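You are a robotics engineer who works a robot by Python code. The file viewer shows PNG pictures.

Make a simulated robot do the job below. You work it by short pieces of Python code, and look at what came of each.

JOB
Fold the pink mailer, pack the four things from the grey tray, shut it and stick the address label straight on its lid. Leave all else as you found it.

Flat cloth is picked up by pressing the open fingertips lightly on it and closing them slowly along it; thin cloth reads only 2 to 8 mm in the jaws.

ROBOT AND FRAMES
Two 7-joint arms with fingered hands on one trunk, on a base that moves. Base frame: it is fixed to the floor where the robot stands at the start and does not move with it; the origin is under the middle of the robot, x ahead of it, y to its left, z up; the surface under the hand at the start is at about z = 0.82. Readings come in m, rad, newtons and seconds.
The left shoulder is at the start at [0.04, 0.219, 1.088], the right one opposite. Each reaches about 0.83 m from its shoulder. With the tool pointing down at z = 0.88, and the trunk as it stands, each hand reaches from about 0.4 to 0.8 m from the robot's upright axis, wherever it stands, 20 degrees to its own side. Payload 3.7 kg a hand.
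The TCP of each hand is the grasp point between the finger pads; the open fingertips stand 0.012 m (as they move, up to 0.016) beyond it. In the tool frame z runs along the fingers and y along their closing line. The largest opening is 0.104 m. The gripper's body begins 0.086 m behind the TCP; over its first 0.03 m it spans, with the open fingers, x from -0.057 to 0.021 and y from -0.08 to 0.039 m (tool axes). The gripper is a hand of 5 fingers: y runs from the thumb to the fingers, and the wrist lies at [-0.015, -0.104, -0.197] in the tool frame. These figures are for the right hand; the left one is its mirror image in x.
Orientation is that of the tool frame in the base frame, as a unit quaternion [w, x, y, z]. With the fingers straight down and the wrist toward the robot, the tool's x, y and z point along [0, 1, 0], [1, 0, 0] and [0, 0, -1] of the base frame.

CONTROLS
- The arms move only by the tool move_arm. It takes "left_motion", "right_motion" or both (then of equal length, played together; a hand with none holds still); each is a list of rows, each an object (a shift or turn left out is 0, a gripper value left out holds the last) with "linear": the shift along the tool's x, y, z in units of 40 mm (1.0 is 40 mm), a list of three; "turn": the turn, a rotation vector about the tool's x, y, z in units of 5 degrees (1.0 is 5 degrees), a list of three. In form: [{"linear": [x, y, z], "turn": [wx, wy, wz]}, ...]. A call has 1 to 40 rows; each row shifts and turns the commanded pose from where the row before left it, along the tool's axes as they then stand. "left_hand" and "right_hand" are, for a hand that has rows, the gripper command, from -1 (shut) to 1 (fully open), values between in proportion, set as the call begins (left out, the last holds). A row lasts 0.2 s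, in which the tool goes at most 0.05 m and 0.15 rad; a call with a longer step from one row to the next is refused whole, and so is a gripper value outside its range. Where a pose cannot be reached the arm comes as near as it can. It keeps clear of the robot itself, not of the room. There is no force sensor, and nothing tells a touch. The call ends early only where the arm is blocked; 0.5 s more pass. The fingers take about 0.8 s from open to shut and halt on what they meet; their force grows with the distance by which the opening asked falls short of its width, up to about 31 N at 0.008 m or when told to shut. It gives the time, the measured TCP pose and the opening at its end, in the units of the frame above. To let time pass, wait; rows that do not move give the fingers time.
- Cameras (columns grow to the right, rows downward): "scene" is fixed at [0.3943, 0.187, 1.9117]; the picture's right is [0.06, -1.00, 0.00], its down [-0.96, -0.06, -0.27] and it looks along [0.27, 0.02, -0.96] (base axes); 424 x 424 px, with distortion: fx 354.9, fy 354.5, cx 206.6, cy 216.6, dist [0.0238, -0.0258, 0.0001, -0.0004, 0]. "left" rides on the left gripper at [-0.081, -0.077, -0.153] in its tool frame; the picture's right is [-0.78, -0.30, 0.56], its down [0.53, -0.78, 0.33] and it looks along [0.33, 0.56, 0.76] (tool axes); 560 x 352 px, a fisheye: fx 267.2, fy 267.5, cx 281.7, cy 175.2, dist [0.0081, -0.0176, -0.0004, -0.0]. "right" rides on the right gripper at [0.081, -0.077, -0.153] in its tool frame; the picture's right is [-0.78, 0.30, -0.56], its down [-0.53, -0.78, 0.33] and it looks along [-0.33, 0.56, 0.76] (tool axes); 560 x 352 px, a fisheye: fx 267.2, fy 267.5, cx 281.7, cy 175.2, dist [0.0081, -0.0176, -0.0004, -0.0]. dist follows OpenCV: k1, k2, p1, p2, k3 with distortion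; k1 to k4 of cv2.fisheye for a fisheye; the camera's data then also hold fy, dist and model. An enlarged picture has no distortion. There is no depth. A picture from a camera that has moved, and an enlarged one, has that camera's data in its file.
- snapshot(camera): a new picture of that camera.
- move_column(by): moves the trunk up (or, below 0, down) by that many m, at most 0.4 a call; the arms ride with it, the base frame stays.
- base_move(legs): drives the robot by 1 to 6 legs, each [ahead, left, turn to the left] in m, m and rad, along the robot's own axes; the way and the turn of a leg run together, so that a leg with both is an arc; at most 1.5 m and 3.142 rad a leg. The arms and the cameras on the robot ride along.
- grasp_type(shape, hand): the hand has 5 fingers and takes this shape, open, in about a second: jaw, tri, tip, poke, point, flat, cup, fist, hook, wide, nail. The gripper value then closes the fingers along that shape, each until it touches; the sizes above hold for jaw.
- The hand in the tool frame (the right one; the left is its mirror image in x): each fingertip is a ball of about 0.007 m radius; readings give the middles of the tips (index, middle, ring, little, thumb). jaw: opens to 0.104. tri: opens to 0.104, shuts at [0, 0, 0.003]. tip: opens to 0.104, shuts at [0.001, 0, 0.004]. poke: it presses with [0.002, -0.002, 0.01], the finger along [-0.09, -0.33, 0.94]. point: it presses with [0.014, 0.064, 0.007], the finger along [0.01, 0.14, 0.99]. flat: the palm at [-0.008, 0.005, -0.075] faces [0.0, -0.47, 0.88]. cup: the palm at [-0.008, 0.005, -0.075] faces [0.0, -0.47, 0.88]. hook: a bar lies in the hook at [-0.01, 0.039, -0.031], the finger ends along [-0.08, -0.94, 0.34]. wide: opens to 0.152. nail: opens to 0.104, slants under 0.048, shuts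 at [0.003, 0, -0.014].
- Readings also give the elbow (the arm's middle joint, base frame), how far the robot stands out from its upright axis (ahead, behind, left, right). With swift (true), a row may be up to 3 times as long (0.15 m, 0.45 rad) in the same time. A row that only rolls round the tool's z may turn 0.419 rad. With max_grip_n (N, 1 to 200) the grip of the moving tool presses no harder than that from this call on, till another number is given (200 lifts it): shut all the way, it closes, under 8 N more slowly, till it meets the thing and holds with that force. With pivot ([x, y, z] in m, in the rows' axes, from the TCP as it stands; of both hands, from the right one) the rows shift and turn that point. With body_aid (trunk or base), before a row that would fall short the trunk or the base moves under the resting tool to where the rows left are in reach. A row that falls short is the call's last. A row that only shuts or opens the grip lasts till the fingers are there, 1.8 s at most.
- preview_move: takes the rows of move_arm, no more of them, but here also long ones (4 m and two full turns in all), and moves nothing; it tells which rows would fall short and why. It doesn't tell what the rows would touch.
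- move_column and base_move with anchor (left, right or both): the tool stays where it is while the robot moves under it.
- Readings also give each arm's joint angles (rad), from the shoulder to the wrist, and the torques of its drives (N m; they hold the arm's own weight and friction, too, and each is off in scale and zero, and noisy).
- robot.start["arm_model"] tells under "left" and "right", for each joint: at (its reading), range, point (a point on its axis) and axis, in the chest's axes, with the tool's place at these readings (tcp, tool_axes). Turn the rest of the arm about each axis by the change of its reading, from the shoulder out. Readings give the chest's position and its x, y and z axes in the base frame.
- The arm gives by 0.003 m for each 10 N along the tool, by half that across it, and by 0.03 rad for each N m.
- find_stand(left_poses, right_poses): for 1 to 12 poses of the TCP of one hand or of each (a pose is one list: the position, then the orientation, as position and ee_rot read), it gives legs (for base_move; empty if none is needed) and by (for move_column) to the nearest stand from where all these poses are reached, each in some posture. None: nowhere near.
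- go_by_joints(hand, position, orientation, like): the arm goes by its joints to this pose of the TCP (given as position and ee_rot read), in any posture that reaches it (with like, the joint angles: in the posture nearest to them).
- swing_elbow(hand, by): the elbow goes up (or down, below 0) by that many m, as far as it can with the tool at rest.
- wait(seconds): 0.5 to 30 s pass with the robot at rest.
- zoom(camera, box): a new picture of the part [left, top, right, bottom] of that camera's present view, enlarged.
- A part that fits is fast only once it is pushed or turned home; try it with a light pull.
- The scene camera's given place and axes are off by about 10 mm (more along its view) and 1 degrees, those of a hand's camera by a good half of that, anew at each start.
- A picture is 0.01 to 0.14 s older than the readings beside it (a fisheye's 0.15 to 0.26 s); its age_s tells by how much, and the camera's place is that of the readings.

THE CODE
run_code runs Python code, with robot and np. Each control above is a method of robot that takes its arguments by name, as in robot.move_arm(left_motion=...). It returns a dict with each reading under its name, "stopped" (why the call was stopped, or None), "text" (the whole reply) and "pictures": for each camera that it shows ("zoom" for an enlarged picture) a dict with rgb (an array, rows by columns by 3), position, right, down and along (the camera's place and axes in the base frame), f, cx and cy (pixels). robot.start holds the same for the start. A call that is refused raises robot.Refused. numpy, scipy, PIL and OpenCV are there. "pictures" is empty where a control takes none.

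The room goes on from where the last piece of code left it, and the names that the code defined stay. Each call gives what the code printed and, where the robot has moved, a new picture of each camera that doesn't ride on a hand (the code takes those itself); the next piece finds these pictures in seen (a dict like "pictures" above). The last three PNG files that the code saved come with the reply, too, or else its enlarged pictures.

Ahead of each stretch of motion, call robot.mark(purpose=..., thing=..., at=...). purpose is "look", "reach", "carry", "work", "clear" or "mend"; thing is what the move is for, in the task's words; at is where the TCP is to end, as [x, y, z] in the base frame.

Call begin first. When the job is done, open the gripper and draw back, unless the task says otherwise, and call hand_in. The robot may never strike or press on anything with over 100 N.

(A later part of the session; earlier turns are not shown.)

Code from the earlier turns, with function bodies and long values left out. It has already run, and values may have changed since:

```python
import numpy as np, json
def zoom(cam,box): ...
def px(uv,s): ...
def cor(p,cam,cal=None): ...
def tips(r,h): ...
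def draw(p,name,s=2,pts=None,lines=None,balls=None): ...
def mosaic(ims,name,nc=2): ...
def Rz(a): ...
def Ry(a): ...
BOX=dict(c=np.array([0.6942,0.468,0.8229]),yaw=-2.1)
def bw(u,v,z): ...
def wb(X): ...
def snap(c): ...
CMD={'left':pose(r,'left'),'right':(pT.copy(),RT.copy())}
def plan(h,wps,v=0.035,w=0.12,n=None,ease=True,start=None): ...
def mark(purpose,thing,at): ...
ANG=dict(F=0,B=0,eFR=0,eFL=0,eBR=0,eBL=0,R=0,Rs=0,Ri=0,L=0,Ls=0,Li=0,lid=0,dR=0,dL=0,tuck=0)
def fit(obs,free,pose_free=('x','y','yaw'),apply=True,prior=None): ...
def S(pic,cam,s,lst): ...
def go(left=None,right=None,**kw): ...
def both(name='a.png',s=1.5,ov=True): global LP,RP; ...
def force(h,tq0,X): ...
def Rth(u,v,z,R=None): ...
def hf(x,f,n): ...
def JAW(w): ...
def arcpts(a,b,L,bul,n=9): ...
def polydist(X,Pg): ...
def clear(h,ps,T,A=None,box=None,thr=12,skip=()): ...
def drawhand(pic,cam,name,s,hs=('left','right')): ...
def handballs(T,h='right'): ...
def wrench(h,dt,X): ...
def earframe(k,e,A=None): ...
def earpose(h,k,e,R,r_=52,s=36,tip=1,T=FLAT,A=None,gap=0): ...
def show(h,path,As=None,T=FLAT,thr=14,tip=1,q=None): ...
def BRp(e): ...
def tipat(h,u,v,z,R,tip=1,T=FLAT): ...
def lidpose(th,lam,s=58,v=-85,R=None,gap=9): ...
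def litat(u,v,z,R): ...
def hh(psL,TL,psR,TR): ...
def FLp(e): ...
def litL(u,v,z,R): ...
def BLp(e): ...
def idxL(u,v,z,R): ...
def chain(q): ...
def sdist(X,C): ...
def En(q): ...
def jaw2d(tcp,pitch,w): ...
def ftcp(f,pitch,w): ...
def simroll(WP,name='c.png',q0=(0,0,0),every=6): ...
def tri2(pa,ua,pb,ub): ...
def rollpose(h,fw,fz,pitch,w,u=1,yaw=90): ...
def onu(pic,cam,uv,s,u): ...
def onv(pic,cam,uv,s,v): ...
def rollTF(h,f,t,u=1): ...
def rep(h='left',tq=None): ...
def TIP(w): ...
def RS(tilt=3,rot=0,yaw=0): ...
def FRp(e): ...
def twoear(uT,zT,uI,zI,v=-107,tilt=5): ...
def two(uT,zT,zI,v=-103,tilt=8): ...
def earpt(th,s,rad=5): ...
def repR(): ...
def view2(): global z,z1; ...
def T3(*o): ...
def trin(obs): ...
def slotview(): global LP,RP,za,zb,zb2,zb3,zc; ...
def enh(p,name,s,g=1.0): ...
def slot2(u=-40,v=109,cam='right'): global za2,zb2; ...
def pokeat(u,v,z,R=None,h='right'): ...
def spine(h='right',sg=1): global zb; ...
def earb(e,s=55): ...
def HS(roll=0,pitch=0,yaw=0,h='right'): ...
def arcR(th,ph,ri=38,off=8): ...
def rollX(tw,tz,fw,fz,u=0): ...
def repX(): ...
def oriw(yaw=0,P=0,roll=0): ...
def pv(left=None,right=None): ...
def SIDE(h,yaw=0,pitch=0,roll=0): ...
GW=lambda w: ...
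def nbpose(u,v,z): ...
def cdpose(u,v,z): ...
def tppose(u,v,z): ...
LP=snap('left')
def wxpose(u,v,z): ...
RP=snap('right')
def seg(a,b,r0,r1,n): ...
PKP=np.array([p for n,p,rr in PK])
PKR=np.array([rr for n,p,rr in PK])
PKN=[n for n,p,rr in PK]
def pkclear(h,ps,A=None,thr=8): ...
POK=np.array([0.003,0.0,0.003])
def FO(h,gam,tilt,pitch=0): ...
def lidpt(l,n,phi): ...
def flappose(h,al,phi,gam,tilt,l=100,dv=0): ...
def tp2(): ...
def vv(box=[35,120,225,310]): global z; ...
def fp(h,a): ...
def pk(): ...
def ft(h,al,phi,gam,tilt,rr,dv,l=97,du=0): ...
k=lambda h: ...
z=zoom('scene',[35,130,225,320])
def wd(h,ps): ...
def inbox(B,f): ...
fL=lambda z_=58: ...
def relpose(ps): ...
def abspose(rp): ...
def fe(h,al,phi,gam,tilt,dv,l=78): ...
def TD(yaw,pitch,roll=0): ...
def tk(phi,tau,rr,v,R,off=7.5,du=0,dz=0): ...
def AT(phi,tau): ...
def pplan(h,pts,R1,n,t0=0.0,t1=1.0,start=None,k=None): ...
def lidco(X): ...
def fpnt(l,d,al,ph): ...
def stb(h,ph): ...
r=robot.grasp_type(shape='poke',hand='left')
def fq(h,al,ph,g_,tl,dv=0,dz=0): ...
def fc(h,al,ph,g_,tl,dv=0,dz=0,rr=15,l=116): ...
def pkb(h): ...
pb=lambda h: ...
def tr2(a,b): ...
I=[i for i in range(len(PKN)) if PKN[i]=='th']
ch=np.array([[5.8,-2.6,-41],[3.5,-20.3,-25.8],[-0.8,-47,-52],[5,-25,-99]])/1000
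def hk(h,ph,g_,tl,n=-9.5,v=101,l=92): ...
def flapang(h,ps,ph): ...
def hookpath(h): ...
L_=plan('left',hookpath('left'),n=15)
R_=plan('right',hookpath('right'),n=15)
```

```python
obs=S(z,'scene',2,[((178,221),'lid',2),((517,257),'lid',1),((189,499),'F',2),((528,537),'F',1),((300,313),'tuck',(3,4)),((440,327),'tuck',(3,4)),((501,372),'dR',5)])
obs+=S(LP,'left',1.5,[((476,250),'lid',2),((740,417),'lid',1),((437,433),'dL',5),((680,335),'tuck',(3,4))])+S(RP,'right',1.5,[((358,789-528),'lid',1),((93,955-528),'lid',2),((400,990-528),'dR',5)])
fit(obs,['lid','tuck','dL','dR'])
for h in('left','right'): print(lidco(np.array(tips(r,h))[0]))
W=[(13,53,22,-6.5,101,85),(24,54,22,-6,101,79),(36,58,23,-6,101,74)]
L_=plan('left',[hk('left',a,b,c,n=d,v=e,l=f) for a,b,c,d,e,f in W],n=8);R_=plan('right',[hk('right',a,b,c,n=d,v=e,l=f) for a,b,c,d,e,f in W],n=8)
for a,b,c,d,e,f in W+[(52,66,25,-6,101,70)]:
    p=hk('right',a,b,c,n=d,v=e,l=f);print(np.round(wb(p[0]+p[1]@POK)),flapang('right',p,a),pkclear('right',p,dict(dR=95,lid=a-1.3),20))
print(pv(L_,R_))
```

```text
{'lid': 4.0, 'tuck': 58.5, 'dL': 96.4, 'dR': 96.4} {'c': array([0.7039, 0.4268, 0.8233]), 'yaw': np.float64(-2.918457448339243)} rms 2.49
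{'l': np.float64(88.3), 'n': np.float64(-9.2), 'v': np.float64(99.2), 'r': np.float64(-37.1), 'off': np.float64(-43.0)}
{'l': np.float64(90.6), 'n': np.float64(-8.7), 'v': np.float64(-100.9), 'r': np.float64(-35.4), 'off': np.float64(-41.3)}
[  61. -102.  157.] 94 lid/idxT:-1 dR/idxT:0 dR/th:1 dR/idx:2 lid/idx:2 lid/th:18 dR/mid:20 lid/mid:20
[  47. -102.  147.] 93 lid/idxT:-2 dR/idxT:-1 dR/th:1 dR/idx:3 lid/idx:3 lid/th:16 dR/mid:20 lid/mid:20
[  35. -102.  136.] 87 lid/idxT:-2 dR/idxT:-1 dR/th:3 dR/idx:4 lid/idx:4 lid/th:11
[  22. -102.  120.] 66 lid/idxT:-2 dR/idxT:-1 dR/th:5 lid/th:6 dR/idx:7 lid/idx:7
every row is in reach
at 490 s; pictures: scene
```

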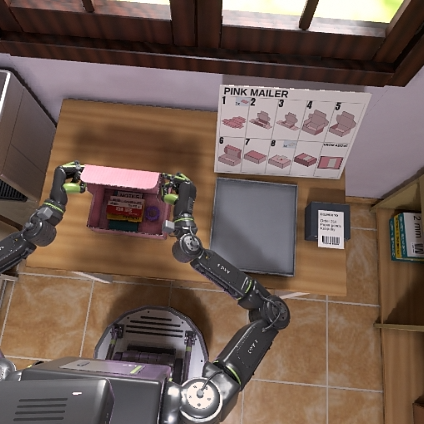

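```python
W=[(13,53,22,-6.5,101,84),(24,54,22,-6,101,78),(36,55,23,-6,101,73)]
L_=plan('left',[hk('left',a,b,c,n=d,v=e,l=f) for a,b,c,d,e,f in W],n=8);R_=plan('right',[hk('right',a,b,c,n=d,v=e,l=f) for a,b,c,d,e,f in W],n=8)
mark('work','lower the lid of the pink mailer with its dust flaps in',R_[-1][0])
go(L_,R_)
ANG.update(dL=92,dR=92,lid=33)
vv([45,115,235,305]);pk()
```

```text
t 492.3
left box [ 35.7 103.7 133.5] err mm [ 2.1  0.4 -0.8] deg [-0.2 -0.2 -0.1] w 0.0 q [ 0.81  0.99 -1.01  2.06 -0.1  -0.66  2.47] tq [12.38, 3.07, 4.37, 2.59, -0.4, 0.75, -0.19]
right box [  32.5 -104.8  133.4] err mm [-1.1  0.4  0.1] deg [ 0.   0.1 -0. ] w 0.0001 q [ 0.77  0.69 -0.98  2.08 -0.15 -0.94  2.3 ] tq [11.64, 2.49, 4.78, 3.25, -0.63, 0.66, 0.07]
left cmd [ 35.3  99.8 136.1] meas [ 37.4 100.2 135.3] tip [ 36.3 100.5 133.2]
right cmd [  35.3 -101.7  135.1] meas [  34.3 -101.3  135.2] tip [  34.6 -101.4  134.4]
at 492 s; pictures: scene, a.png, b.png
```

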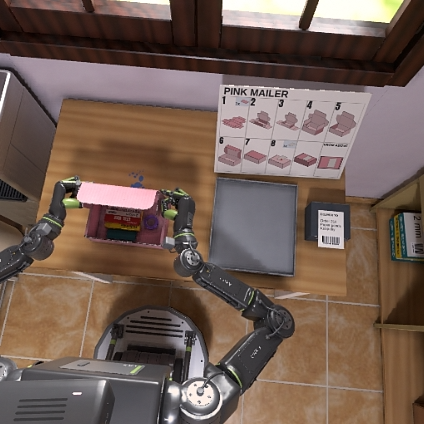

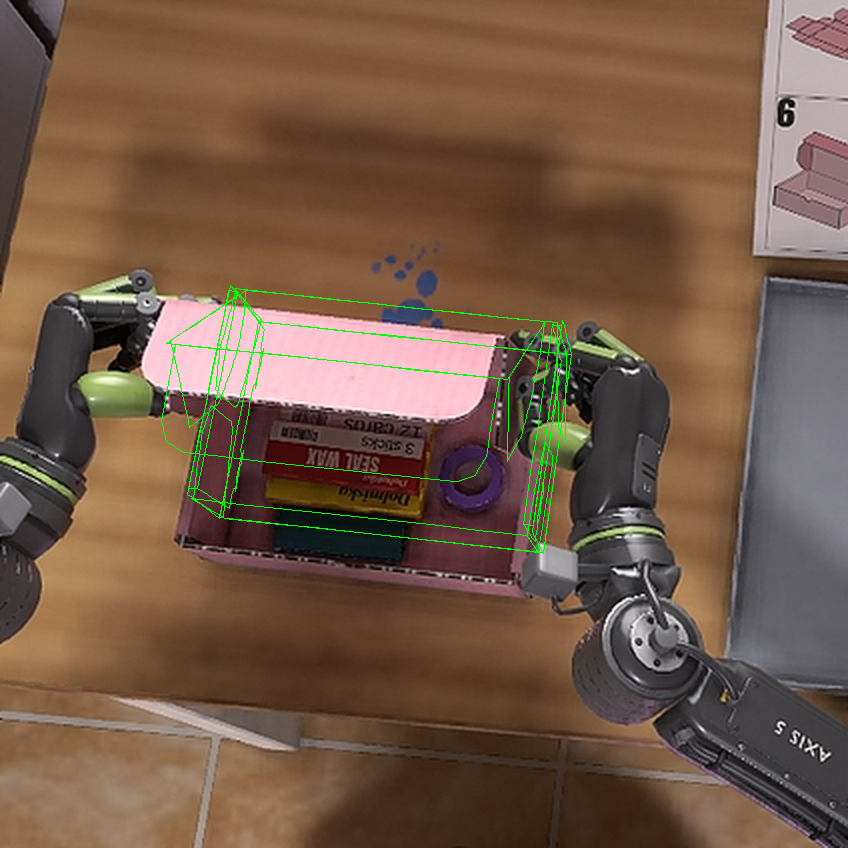

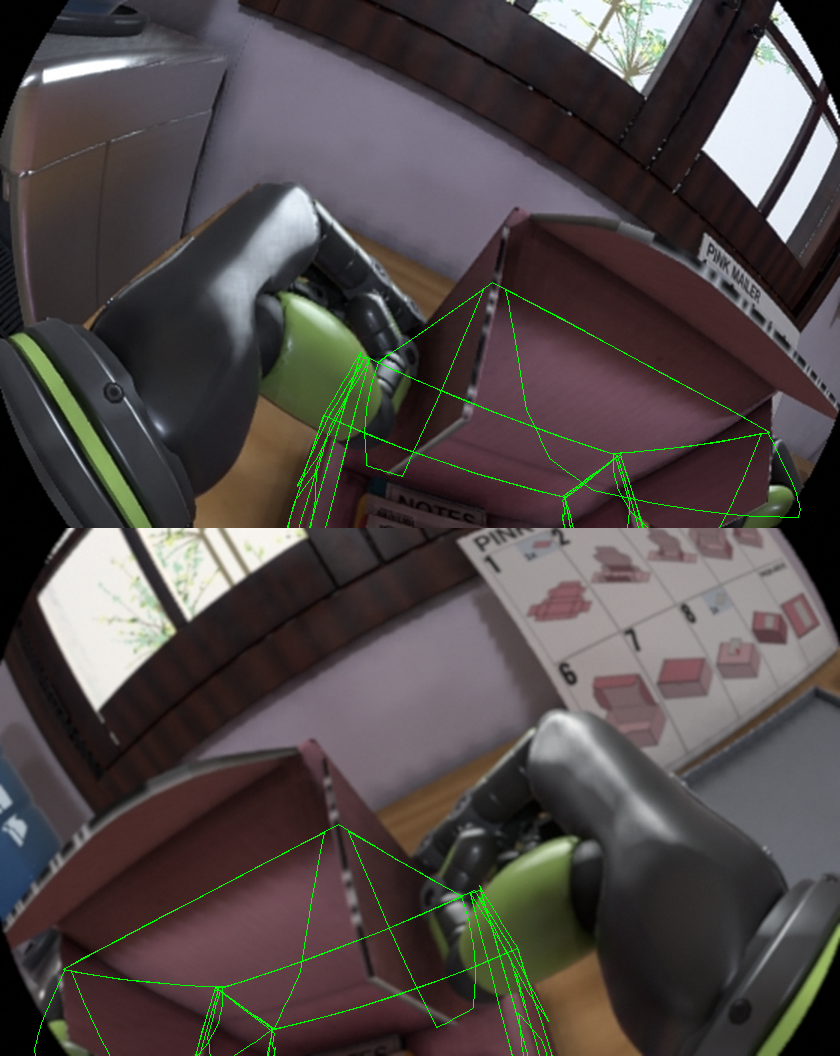

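```python
obs=S(z,'scene',2,[((505,337),'lid',1),((181,547),'F',2),((518,584),'F',1),((300,406),'tuck',(3,4)),((430,419),'tuck',(3,4)),((498,452),'dR',5),((300,315),'lid',(1,2))])
obs+=S(LP,'left',1.5,[((517,208),'lid',2),((468,418),'dL',5),((740,305),'tuck',(3,4))])+S(RP,'right',1.5,[((312,739-528),'lid',1),((370,976-528),'dR',5)])
ANG.update(lid=12);BOX['c'][0]-=0.03
fit(obs,['lid','tuck','dL','dR'])
for h in('left','right'): print(lidco(np.array(tips(r,h))[0]))
def hk(h,ph,g_,tl,n=-9.5,v=101,l=92,up=0):
    u,z_=lidpt(l,n,ph);sg=1 if h=='left' else -1
    R=Rz(BOX['yaw'])@Ry(-up)@Rz(-BOX['yaw'])@FO(h,g_,tl)
    return pokeat(u,sg*(v+(-1.2 if h=='left' else 0.7)),z_+(1.0 if h=='left' else 0),R,h)
W1=[(8,53,22,-10,103,90,8),(6,52,22,-9,102,124,16)]
W2=[(14,52,22,-6.5,101,119,16),(24,52,22,-6,101,113,16),(34,53,22,-6,101,108,14)]
W3=[(48,60,23,-6,101,104,7),(63,66,24,-6,101,100,0)]
for a in W1+W2+W3:
    p=hk('right',*a);print(a,np.round(wb(p[0]+p[1]@POK)),flapang('right',p,a[0]),pkclear('right',p,dict(dR=88,lid=a[0]-1.3),14),np.round(wb(p[0]+p[1]@[-0.015,-0.104,-0.197])),wd('right',p),wd('left',hk('left',*a)))
L_=plan('left',[hk('left',*a) for a in W1+W2+W3],n=24);R_=plan('right',[hk('right',*a) for a in W1+W2+W3],n=24)
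print(pv(L_,R_))
```

```text
{'lid': 10.7, 'tuck': 57.6, 'dL': 92.8, 'dR': 91.2} {'c': array([0.671 , 0.429 , 0.8233]), 'yaw': np.float64(-3.040658630742712)} rms 1.68
{'l': np.float64(60.3), 'n': np.float64(-8.4), 'v': np.float64(100.1), 'r': np.float64(-52.1), 'off': np.float64(-66.4)}
{'l': np.float64(61.7), 'n': np.float64(-7.4), 'v': np.float64(-101.8), 'r': np.float64(-50.5), 'off': np.float64(-65.8)}
(8, 53, 22, -10, 103, 90, 8) [  71. -104.  163.] 89 dR/th:0 lid/idxT:2 dR/idxT:3 dR/idx:5 lid/idx:5 [-133. -201.  154.] 0.346 0.347
(6, 52, 22, -9, 102, 124, 16) [  69. -103.  197.] 93 dR/th:-2 lid/idxT:1 dR/idxT:2 dR/idx:3 lid/idx:3 tuck/idx:14 [-133. -196.  158.] 0.346 0.346
(14, 52, 22, -6.5, 101, 119, 16) [  51. -102.  190.] 95 dR/th:-3 lid/idxT:-1 dR/idxT:0 dR/idx:2 lid/idx:2 [-151. -195.  151.] 0.332 0.331
(24, 52, 22, -6, 101, 113, 16) [  33. -102.  178.] 95 dR/th:-3 lid/idxT:-2 dR/idxT:-1 dR/idx:2 lid/idx:2 [-169. -195.  139.] 0.32 0.319
(34, 53, 22, -6, 101, 108, 14) [  18. -102.  165.] 94 dR/th:-2 lid/idxT:-2 dR/idxT:-1 dR/idx:2 lid/idx:2 [-184. -199.  135.] 0.308 0.307
(48, 60, 23, -6, 101, 104, 7) [   0. -102.  147.] 82 lid/idxT:-2 dR/idxT:-1 dR/th:2 dR/idx:5 lid/idx:5 lid/th:9 [-192. -220.  154.] 0.288 0.295
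(63, 66, 24, -6, 101, 100, 0) [ -13. -102.  123.] 66 lid/idxT:-2 dR/idxT:-1 dR/th:5 lid/th:5 dR/idx:7 lid/idx:7 [-189. -237.  164.] 0.284 0.298
every row is in reach
at 492 s; pictures: scene
```

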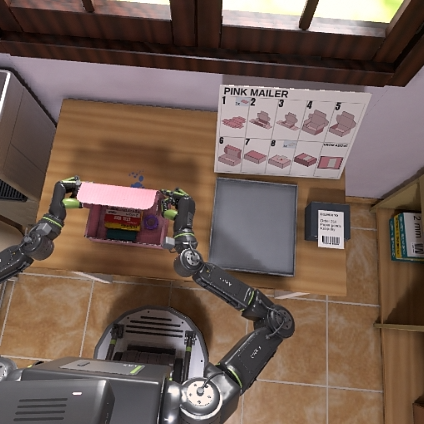

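```python
L_=plan('left',[hk('left',*a) for a in W1],n=6);R_=plan('right',[hk('right',*a) for a in W1],n=6)
mark('mend','take the lid of the pink mailer higher up',R_[-1][0])
go(L_,R_)
ANG.update(lid=4.5)
vv([45,125,235,315]);pk()
```

```text
t 494.2
left box [ 68.9 105.8 194.6] err mm [ 0.8  1.7 -0.8] deg [-0.2  0.1 -0.1] w 0.0 q [ 0.68  0.92 -0.85  2.07 -0.5  -0.65  2.62] tq [12.43, 2.87, 4.39, 2.88, -0.5, 0.34, -0.19]
right box [  66.6 -104.8  194.1] err mm [-1.5  1.2 -0.3] deg [0.  0.  0.5] w 0.0001 q [ 0.71  0.62 -0.91  2.08 -0.51 -0.86  2.39] tq [11.64, 2.42, 5.14, 3.24, -0.95, 0.54, 0.15]
left cmd [ 69.3 100.8 197.7] meas [ 70.1 102.5 196.9] tip [ 69.4 102.2 196.7]
right cmd [  69.3 -102.7  196.7] meas [  67.9 -101.5  196.4] tip [  68.4 -102.3  196.6]
at 494 s; pictures: scene, a.png, b.png
```

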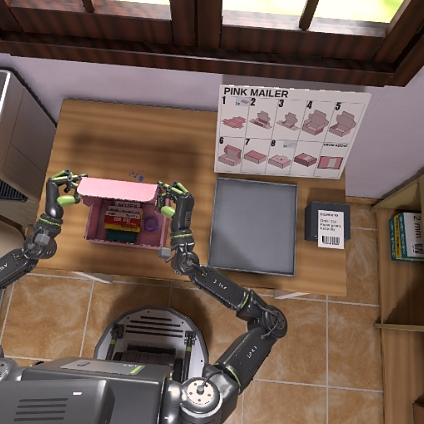

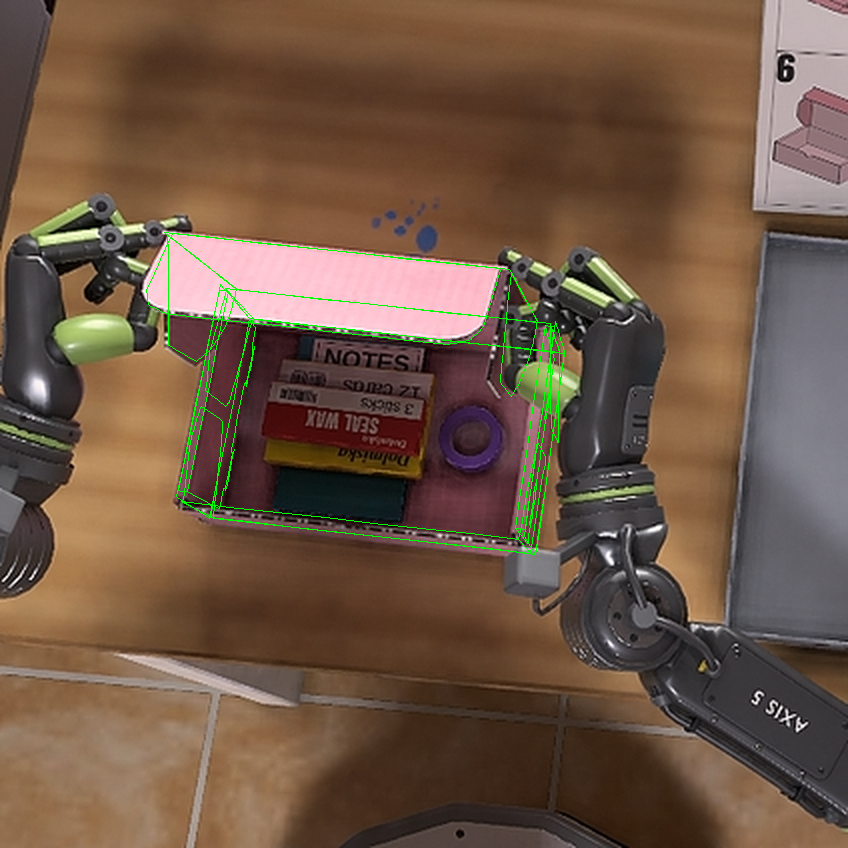

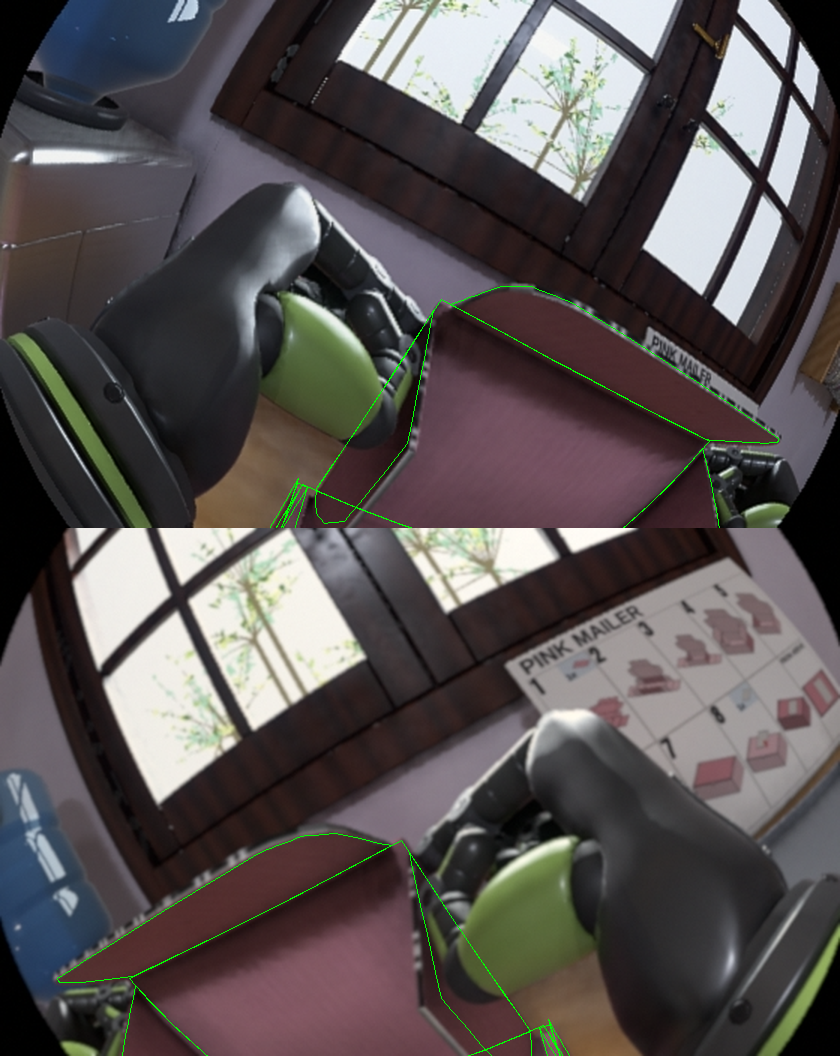

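```python
L_=plan('left',[hk('left',*a) for a in W2],n=9);R_=plan('right',[hk('right',*a) for a in W2],n=9)
mark('work','lower the lid of the pink mailer with its dust flaps in',R_[-1][0])
go(L_,R_)
ANG.update(lid=32)
vv([45,125,235,315]);pk()
```

```text
t 496.5
left box [ 16.5 105.1 163.9] err mm [-0.1  2.  -0.2] deg [-0.3 -0.1  0. ] w 0.0 q [ 0.47  0.98 -0.78  2.22 -0.58 -0.68  2.65] tq [8.44, 3.71, 2.75, 2.7, -0.39, 0.63, -0.2]
right box [  15.9 -103.6  164.7] err mm [-0.7  1.5  1.6] deg [-0.  -0.   0.2] w 0.0001 q [ 0.57  0.67 -0.93  2.22 -0.58 -0.92  2.4 ] tq [9.75, 2.5, 4.08, 4.15, -0.79, 0.83, 0.13]
left cmd [ 17.9  99.8 166.4] meas [ 17.8 101.8 166.2] tip [ 18.3 102.5 165.8]
right cmd [  17.9 -101.7  165.4] meas [  17.2 -100.2  167. ] tip [  19.9 -101.4  166.8]
at 496 s; pictures: scene, a.png, b.png
```

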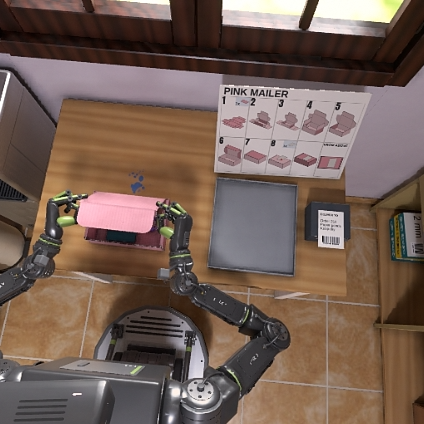

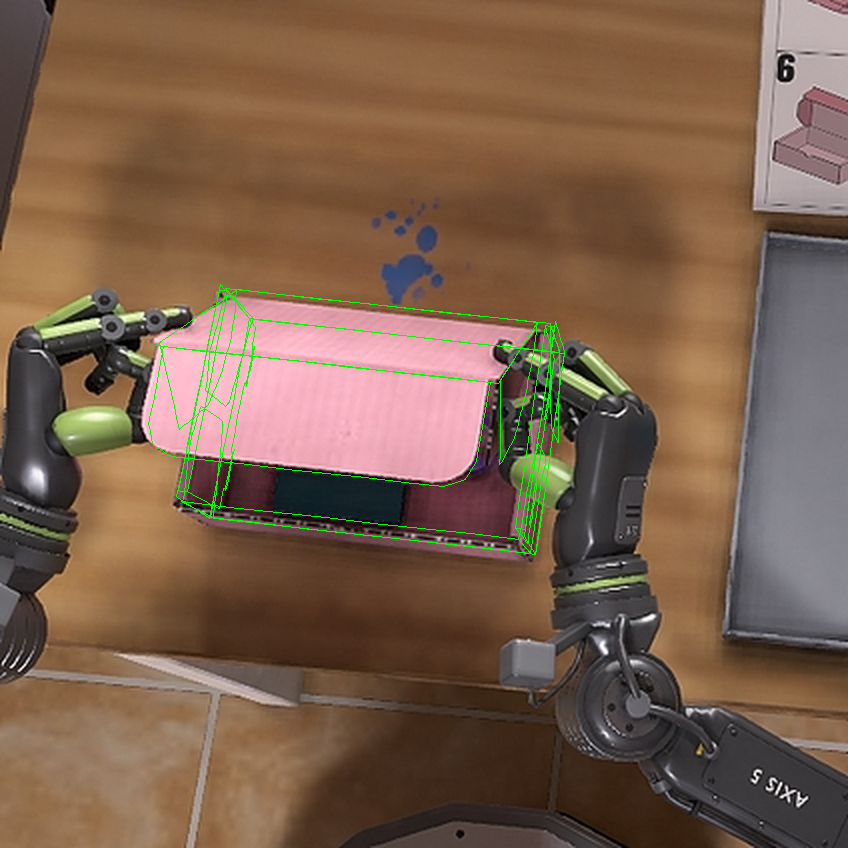

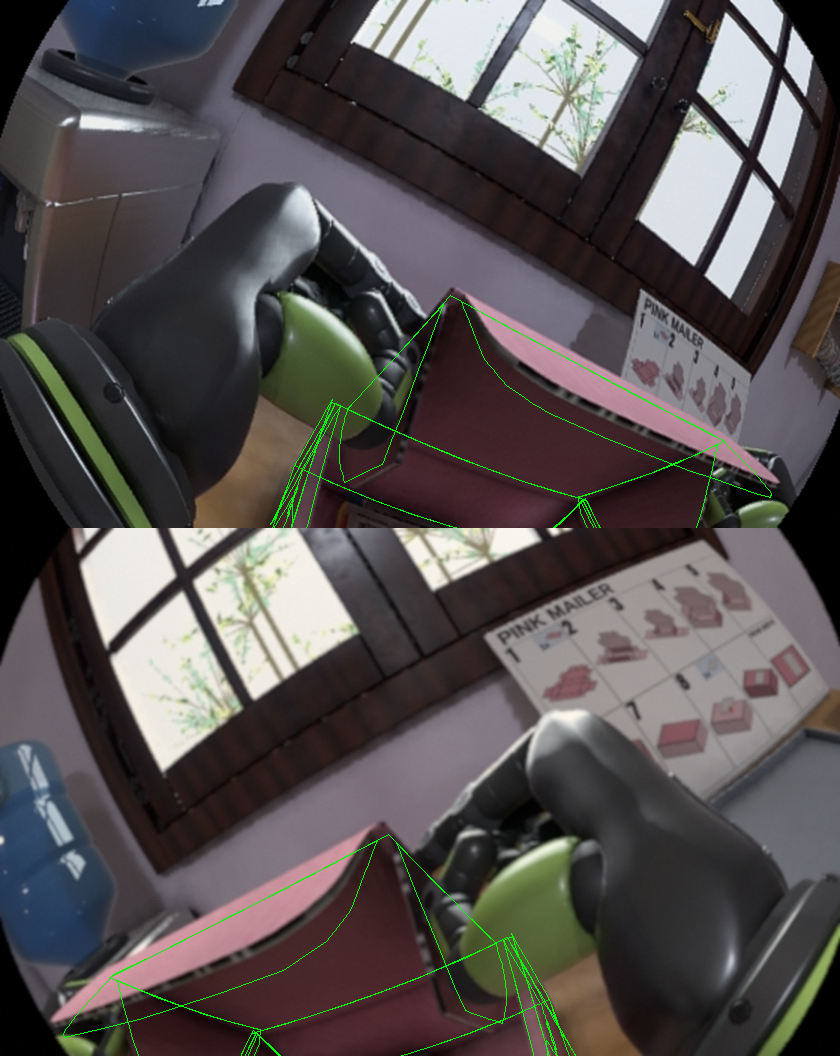

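```python
BOX['c']=BOX['c']+np.array([-0.004,0.0015,0])
W3=[(44,58,23,-5,101,105,9),(58,65,24,-5,101,101,2)]
L_=plan('left',[hk('left',*a) for a in W3],n=7);R_=plan('right',[hk('right',*a) for a in W3],n=7)
mark('work','lower the lid of the pink mailer',R_[-1][0])
go(L_,R_)
ANG.update(lid=55,dL=87,dR=87)
vv([45,125,235,315]);pk()
```

```text
t 499.1
left box [ -9.8 104.2 128.9] err mm [ 1.1  0.7 -0.7] deg [-0.5  0.   0.3] w 0.0 q [ 0.65  1.21 -0.93  2.27 -0.06 -0.52  2.48] tq [7.61, 4.18, 3.93, 1.81, -0.42, 0.28, -0.24]
right box [ -11.2 -104.5  128.7] err mm [-0.3  0.9  0.1] deg [-0.  -0.2  0.4] w 0.0001 q [ 0.68  0.85 -0.97  2.32 -0.06 -0.88  2.27] tq [10.15, 3.4, 5.22, 2.58, -0.79, 0.59, 0.09]
left cmd [ -9.6  99.8 131.2] meas [ -8.5 100.6 130.6] tip [ -8.8 101.6 129.8]
right cmd [  -9.6 -101.7  130.2] meas [ -10.  -100.8  130.4] tip [  -9.9 -101.3  130.3]
at 499 s; pictures: scene, a.png, b.png
```

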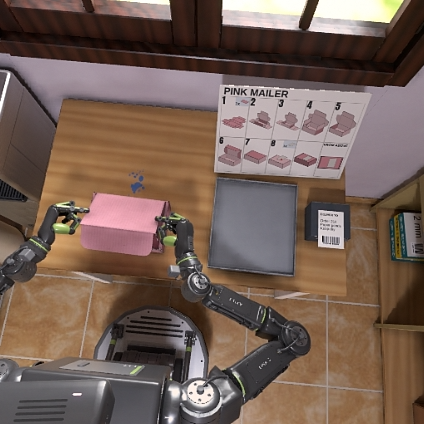

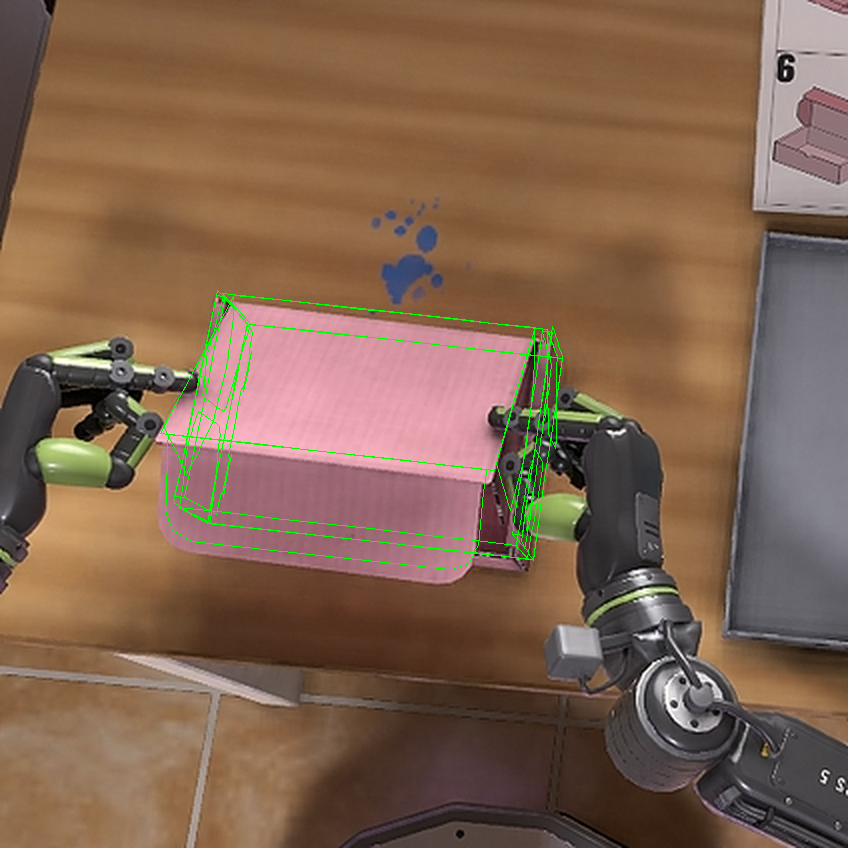

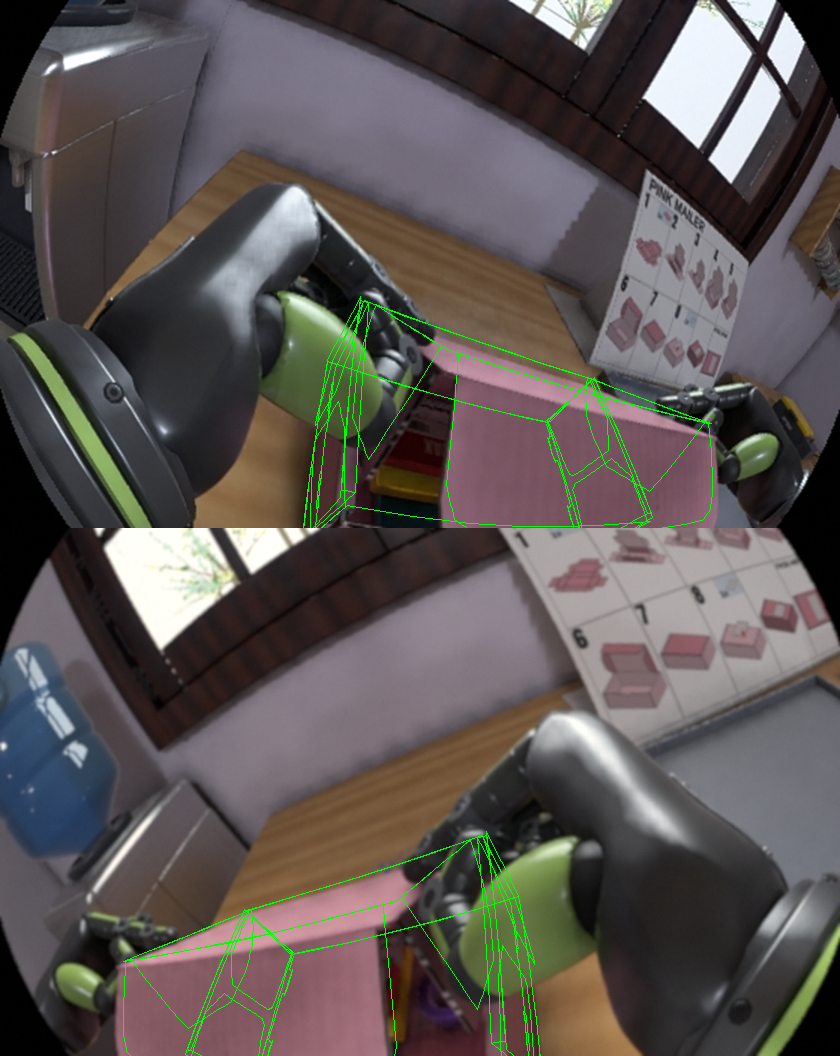

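```python
z1=zoom('scene',[70,183,145,258]);z2=zoom('scene',[115,188,190,263])
ims=[draw(cor(p,'scene'),'a.png',1.4) for p in (z1,z2)]
mosaic(ims,'a.png',2)
both('b.png',1.5,False);print(ims[0].size)
```

```text
(593, 593)
at 499 s; pictures: a.png, b.png
```

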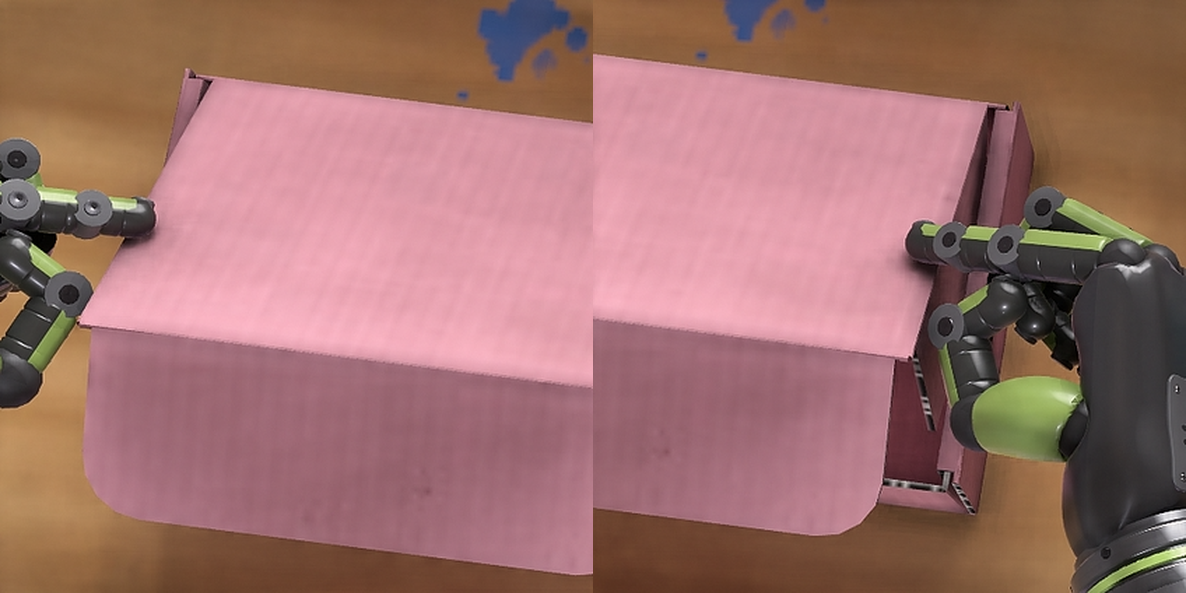

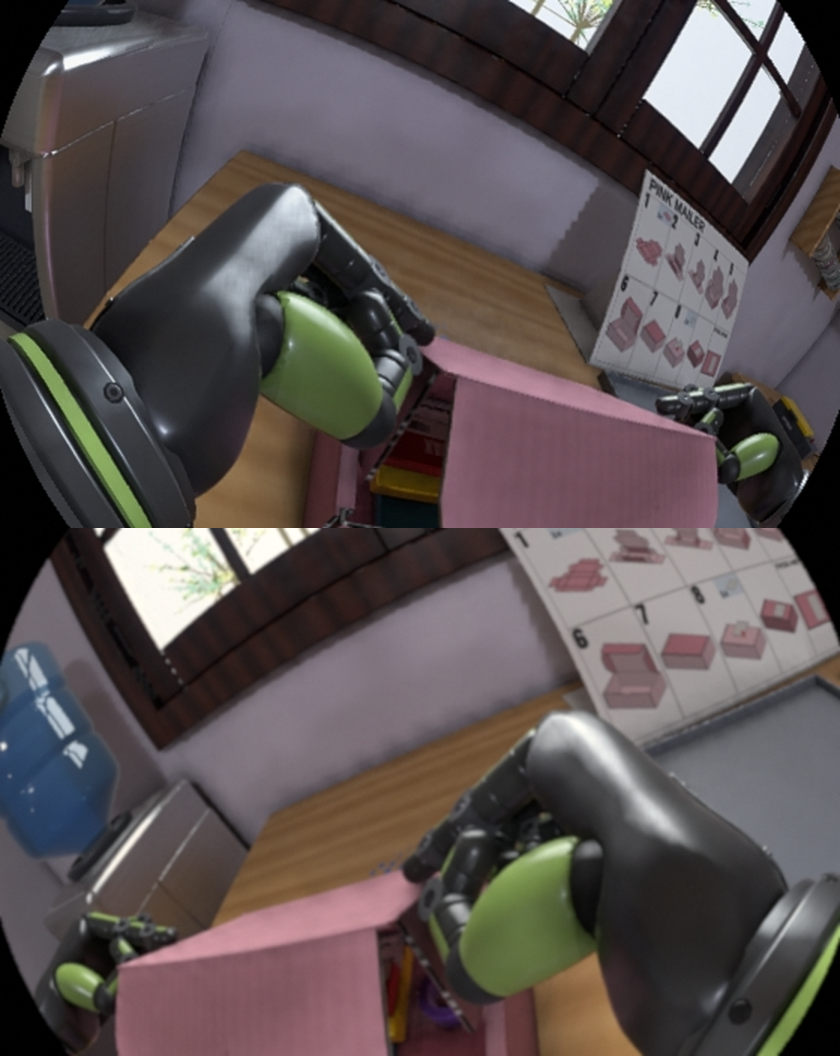

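```python
obs=S(z1,'scene',1.4,[((79,325),'lid',2),((212,79),'lid',3),((194,76),'B',2),((300,541),'tuck',(3,4))])+S(z2,'scene',1.4,[((912-593,359),'lid',1),((988-593,104),'lid',0),((1008-593,107),'B',1),((946-593,489),'F',1),((974-593,514),'F',0),((760-593,528),'tuck',(3,4)),((932-593,430),'dR',5)])
obs+=S(LP,'left',1.5,[((441,369),'lid',2),((714,436),'lid',1),((368,478),'dL',5)])+S(RP,'right',1.5,[((392,923-528),'lid',1),((121,966-528),'lid',2),((472,1030-528),'dR',5)])
fit(obs,['lid','tuck','dL','dR','F'])
for h in('left','right'): print(lidco(np.array(tips(r,h))[0]))
PH=ANG['lid']+ANG['B']-90;TA=ANG['tuck']
for yw in (22,32):
    pre=tk(PH,TA,48,80,TD(yw,52),off=15)
    T=[tk(PH,TA,48,80,TD(yw,52),off=7),tk(56,80,48,80,TD(yw,42),off=5),tk(58,104,48,80,TD(yw,34),off=3),tk(70,103,46,80,TD(yw,32),off=3)]
    R_=pplan('right',[bw(-25,-118,160),bw(-70,-70,185),bw(-95,30,178),pre[0]+pre[1]@POK],pre[1],12,0.1,0.9,k=POK)
    for p in R_: print(np.round(wb(p[0]+p[1]@POK)),pkclear('right',p,{},14),wd('right',p))
    print([wd('right',p) for p in T],pkclear('right',T[-1],AT(70,103),14),pv(None,R_+plan('right',T,start=pre,n=10)))
```

```text
{'lid': 55.6, 'tuck': 56.7, 'dL': 89.2, 'dR': 89.1, 'F': 87.5} {'c': array([0.6597, 0.4315, 0.8233]), 'yaw': np.float64(-3.68561487690329)} rms 1.4
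{'l': np.float64(94.9), 'n': np.float64(-6.6), 'v': np.float64(100.9), 'r': np.float64(-32.6), 'off': np.float64(-37.6)}
{'l': np.float64(94.2), 'n': np.float64(-7.5), 'v': np.float64(-101.9), 'r': np.float64(-33.8), 'off': np.float64(-37.7)}
[  -7. -109.  139.] dR/idxT:5 lid/idxT:5 dR/th:13 lid/th:13 0.271
[ -20. -117.  155.]  0.252
[ -37. -114.  169.]  0.232
[-56. -94. 180.]  0.215
[-70. -71. 185.]  0.209
[-78. -47. 185.]  0.213
[-86. -21. 183.]  0.224
[-92.   6. 181.]  0.241
[-95.  31. 178.]  0.262
[-96.  54. 168.]  0.284
[-97.  71. 154.]  0.303
[-97.  80. 146.] tuck/idxT:7 0.311
[0.313, 0.319, 0.339, 0.352] tuck/idxT:-5 F/idxT:1 tuck/idx:5 F/idx:8 lid/mid:9 tuck/mid:9 lid/ring:12 tuck/ring:12 right hand would fall short: row 4, 5, 6 (row 4: joint 4 at its end (1 is at the shoulder); short by 0.02 m and 0.087 rad; another posture of the arm reaches the last pose; with body_aid the robot looks for a place from which the rows are in reach)
[  -7. -109.  139.] dR/idxT:5 lid/idxT:5 dR/th:13 lid/th:13 0.271
[ -20. -117.  155.]  0.254
[ -37. -114.  169.]  0.236
[-56. -94. 180.]  0.219
[-70. -71. 185.]  0.212
[-78. -47. 185.]  0.215
[-86. -21. 183.]  0.223
[-92.   6. 181.]  0.236
[-95.  31. 178.]  0.253
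[-96.  54. 168.]  0.272
[-97.  71. 154.]  0.288
[-97.  80. 146.] tuck/idxT:7 0.296
[0.298, 0.304, 0.326, 0.339] tuck/idxT:-5 F/idxT:1 tuck/idx:5 tuck/ring:5 lid/mid:6 lid/ring:6 tuck/mid:6 F/idx:8 lid/lit:9 tuck/lit:9 right hand would fall short: row 4, 5 (row 4: joint 4 at its end (1 is at the shoulder); short by 0.014 m and 0.052 rad; another posture of the arm reaches the last pose; with body_aid the robot looks for a place from which the rows are in reach)
at 499 s; pictures: scene
```

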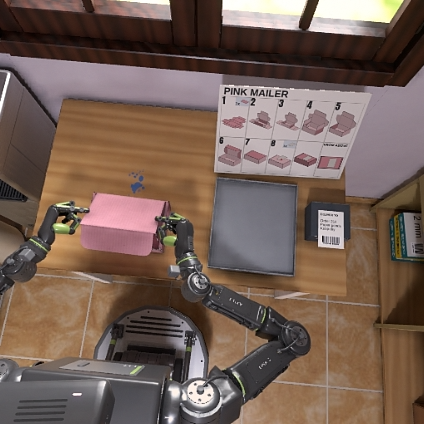

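```python
YW=25;VT=80
pre=tk(PH,TA,49,VT,TD(YW,52),off=15)
T0=tk(PH,TA,49,VT,TD(YW,52),off=6)
R_=pplan('right',[bw(-5,-116,160),bw(-18,-70,200),bw(-50,20,198),bw(-88,70,168),pre[0]+pre[1]@POK],pre[1],12,0.1,0.88,k=POK)
for p in R_: print(np.round(wb(p[0]+p[1]@POK)),pkclear('right',p,{},20),wd('right',p))
def bs(u=84,v=104,z_=61,g_=80,tl=28): return pokeat(u,v,z_,FO('left',g_,tl),'left')
LB=pplan('left',[bw(8,110,136),bw(60,114,108),bw(94,108,80),bw(90,104,62)],bs()[1],9,0.0,0.8,k=POK*[-1,1,1])
for p in LB: print(np.round(wb(p[0]+p[1]@(POK*[-1,1,1]))),pkclear('left',p,{},14))
p=bs();X=p[0]+(PKP*[-1,1,1])@p[1].T;print('lowest',np.min(X[:,2]-PKR)-0.8213,'leftmost',np.max(X[:,1]+PKR),pkclear('left',p,{},14))
T=[tk(56,80,48,VT,TD(YW,42),off=5),tk(58,104,48,VT,TD(YW,34),off=3),tk(70,103,46,VT,TD(YW,32),off=3)]
RR=R_+[T0]*9+plan('right',T,start=T0,n=10);LL=[CMD['left']]*12+LB
print(pv(LL,RR))
```

```text
[  -2. -110.  141.] dR/idxT:9 lid/idxT:9 dR/th:14 lid/th:14 dR/idx:20 lid/idx:20 0.275
[  -5. -116.  161.]  0.265
[ -10. -102.  184.]  0.258
[-16. -76. 199.]  0.257
[-24. -51. 200.]  0.259
[-32. -24. 199.]  0.265
[-42.   3. 199.]  0.273
[-53.  26. 197.]  0.282
[-69.  48. 188.]  0.289
[-85.  66. 172.]  0.297
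[-94.  76. 156.] tuck/idxT:16 0.303
[-98.  80. 146.] tuck/idxT:8 0.305
[  2. 106. 135.] dL/idxT:6 lid/idxT:6 dL/th:10 lid/th:10
[ 15. 111. 135.] dL/idxT:14 lid/idxT:14
[ 31. 112. 128.] 
[ 47. 113. 117.] 
[ 62. 114. 107.] 
[ 80. 113.  96.] 
[ 93. 109.  85.] 
[ 93. 106.  71.] L/th:6 Ls/th:6 B/th:10 Li/th:11 B/idxT:12 lid/idxT:12 L/idx:13 L/idxT:13
[ 90. 104.  62.] L/th:1 Ls/th:1 B/th:7 Li/th:7 B/idxT:9 L/idx:9 B/idx:11 L/idxT:12 lid/idxT:12 Li/idxT:13 Ls/idx:13 dL/th:13 lid/th:13
lowest 0.04030705966122483 leftmost 0.7497889112772662 L/th:1 Ls/th:1 B/idxT:3 L/idx:3 B/idx:5 Li/idxT:7 Li/th:7 L/idxT:8 Li/idx:8 Ls/idx:8 lid/idxT:8 dL/idxT:10 lid/idx:10 B/th:11 dL/idx:11 Ls/idxT:12 dL/th:13 lid/th:14
every row is in reach
at 499 s; pictures: scene
```

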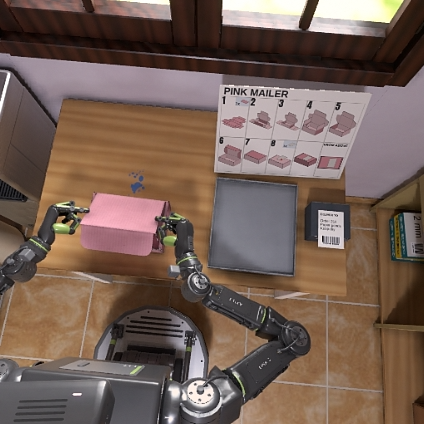

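```python
sc=snap('scene')
for nm,ob in (('far',[(cor(LP,'left'),px((207,33),1.5)),(cor(RP,'right'),px((184,782-528),1.5))]),('far+scene',[(cor(LP,'left'),px((207,33),1.5)),(cor(sc,'scene'),(7,71))]),('near',[(cor(LP,'left'),px((64,52),1.5)),(cor(RP,'right'),px((100,866-528),1.5))])):
    X,e=trin(ob);print(nm,np.round(bw(*X),3),e)
p=bs(v=106.5,g_=84);print(np.round(p[0]+p[1]@[0.015,-0.104,-0.197],3),pkclear('left',p,{},8))
```

```text
far [1.107 0.841 0.967] [2.8, 2.8]
far+scene [1.098 0.84  0.972] [1.9, 1.9]
near [0.873 0.912 0.964] [11.3, 11.3]
[0.637 0.715 0.957] B/idxT:3 L/idx:4 L/th:5 Ls/th:5 L/idxT:6 Li/idxT:6 B/idx:7
at 499 s; pictures: none, as the robot has not moved
```

```python
mark('reach','tuck flap of the pink mailer',pre[0])
go(None,R_)
vv([45,125,235,315]);pk()
```

```text
t 502.1
left box [ -4.1 103.3 128.8] err mm [ 0.5  0.5 -0.8] deg [-0.5 -0.2  0.2] w 0.0 q [ 0.65  1.21 -0.93  2.27 -0.06 -0.52  2.48] tq [8.08, 4.51, 3.59, 1.66, -0.38, 0.29, -0.18]
right box [-100.7   78.   149.5] err mm [-1.9  1.5  1.6] deg [ 0.1 -0.2  0.2] w 0.0001 q [ 1.4   0.08 -1.55  2.24  0.11 -1.77  1.51] tq [12.07, 0.04, 6.02, 0.51, -1.07, 0.15, 0.14]
left cmd [ -3.4  99.1 131.2] meas [ -2.9  99.7 130.5] tip [ -3.2 100.7 129.7]
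right cmd [-98.4  80.  145.5] meas [-100.3   81.5  147.1] tip [-100.2   81.2  147.5]
at 502 s; pictures: scene, a.png, b.png
```

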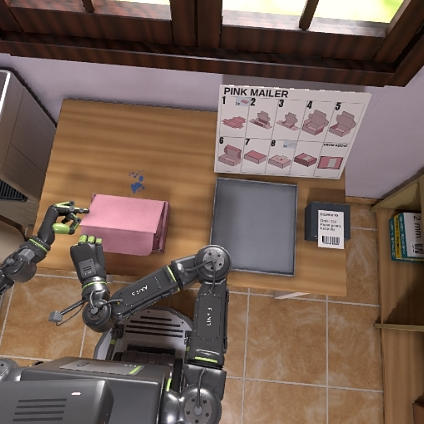

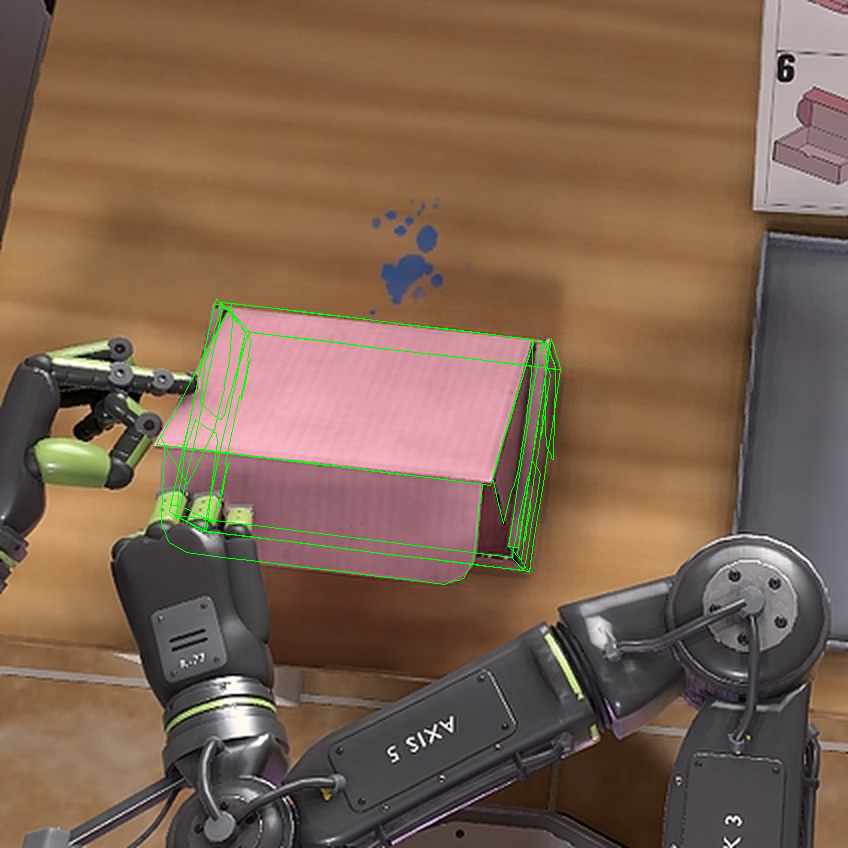

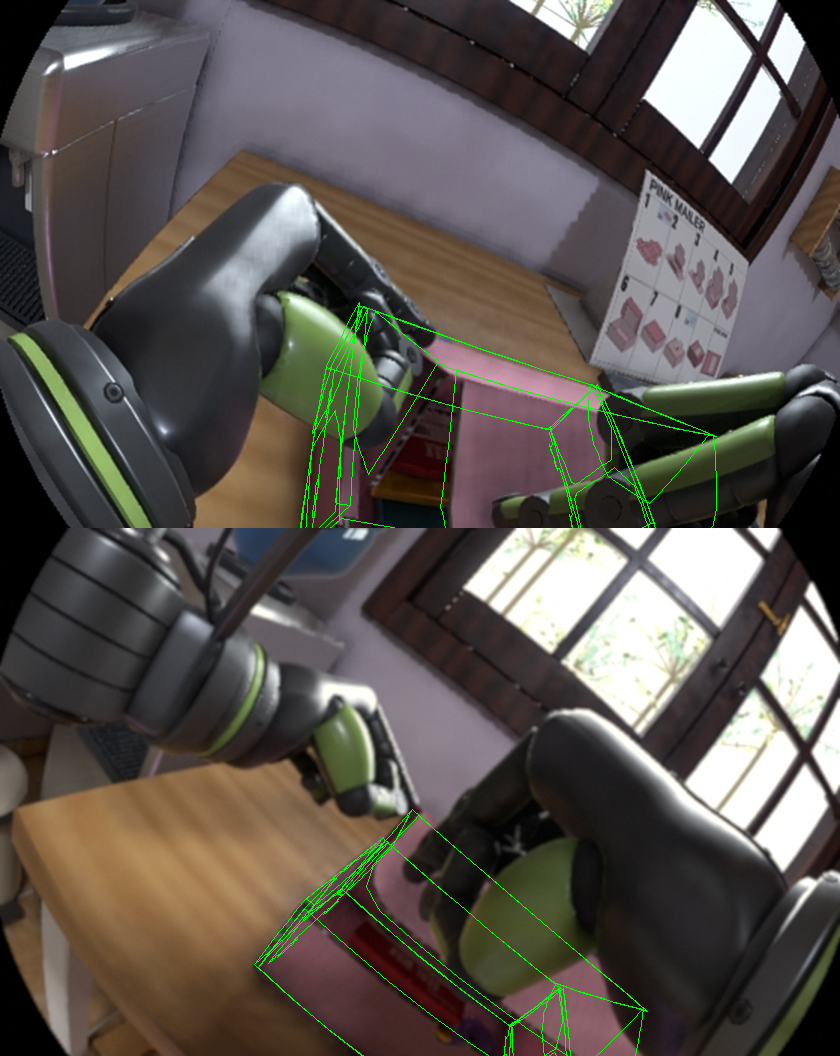

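```python
T0=tk(PH,TA,49,VT+2,TD(YW,52),off=4)
R_=plan('right',[T0],n=2)
kL=POK*[-1,1,1];B_=bs(u=81.5,v=105.5,g_=84)
LB=[CMD['left']]*2+pplan('left',[bw(8,111,138),bw(60,116,110),bw(92,111,82),bw(90,107,64),B_[0]+B_[1]@kL],B_[1],9,0.0,0.75,k=kL)
print([pkclear('left',p,{},4) for p in LB[2:]])
mark('reach','rear wall of the pink mailer, to back it',B_[0])
go(LB,R_)
vv([45,125,235,315]);pk()
```

```text
['', '', '', '', '', '', '', '', 'B/idxT:0 L/idx:2 L/th:4 Ls/th:4']
t 505.0
left box [ 81.1 113.1  59.4] err mm [-0.1  3.6 -0.4] deg [-0.4 -0.2  0.1] w 0.0 q [ 1.65  0.97 -2.13  1.64  0.88  0.19  1.88] tq [14.75, -0.13, 4.51, -0.26, -0.02, 1.01, -0.13]
right box [-95.7  81.3 139.7] err mm [-1.3  2.8  1.9] deg [ 0.2 -0.3  0.2] w 0.0001 q [ 1.39  0.08 -1.59  2.22  0.08 -1.74  1.53] tq [11.97, 0.1, 5.39, 0.23, -0.89, -0.17, 0.13]
left cmd [ 81.5 105.5  61. ] meas [ 81.4 109.1  60.7] tip [ 82.9 109.7  59.9]
right cmd [-94.   82.  135.4] meas [-95.3  84.8 137.4] tip [-94.1  84.5 138. ]
at 505 s; pictures: scene, a.png, b.png
```

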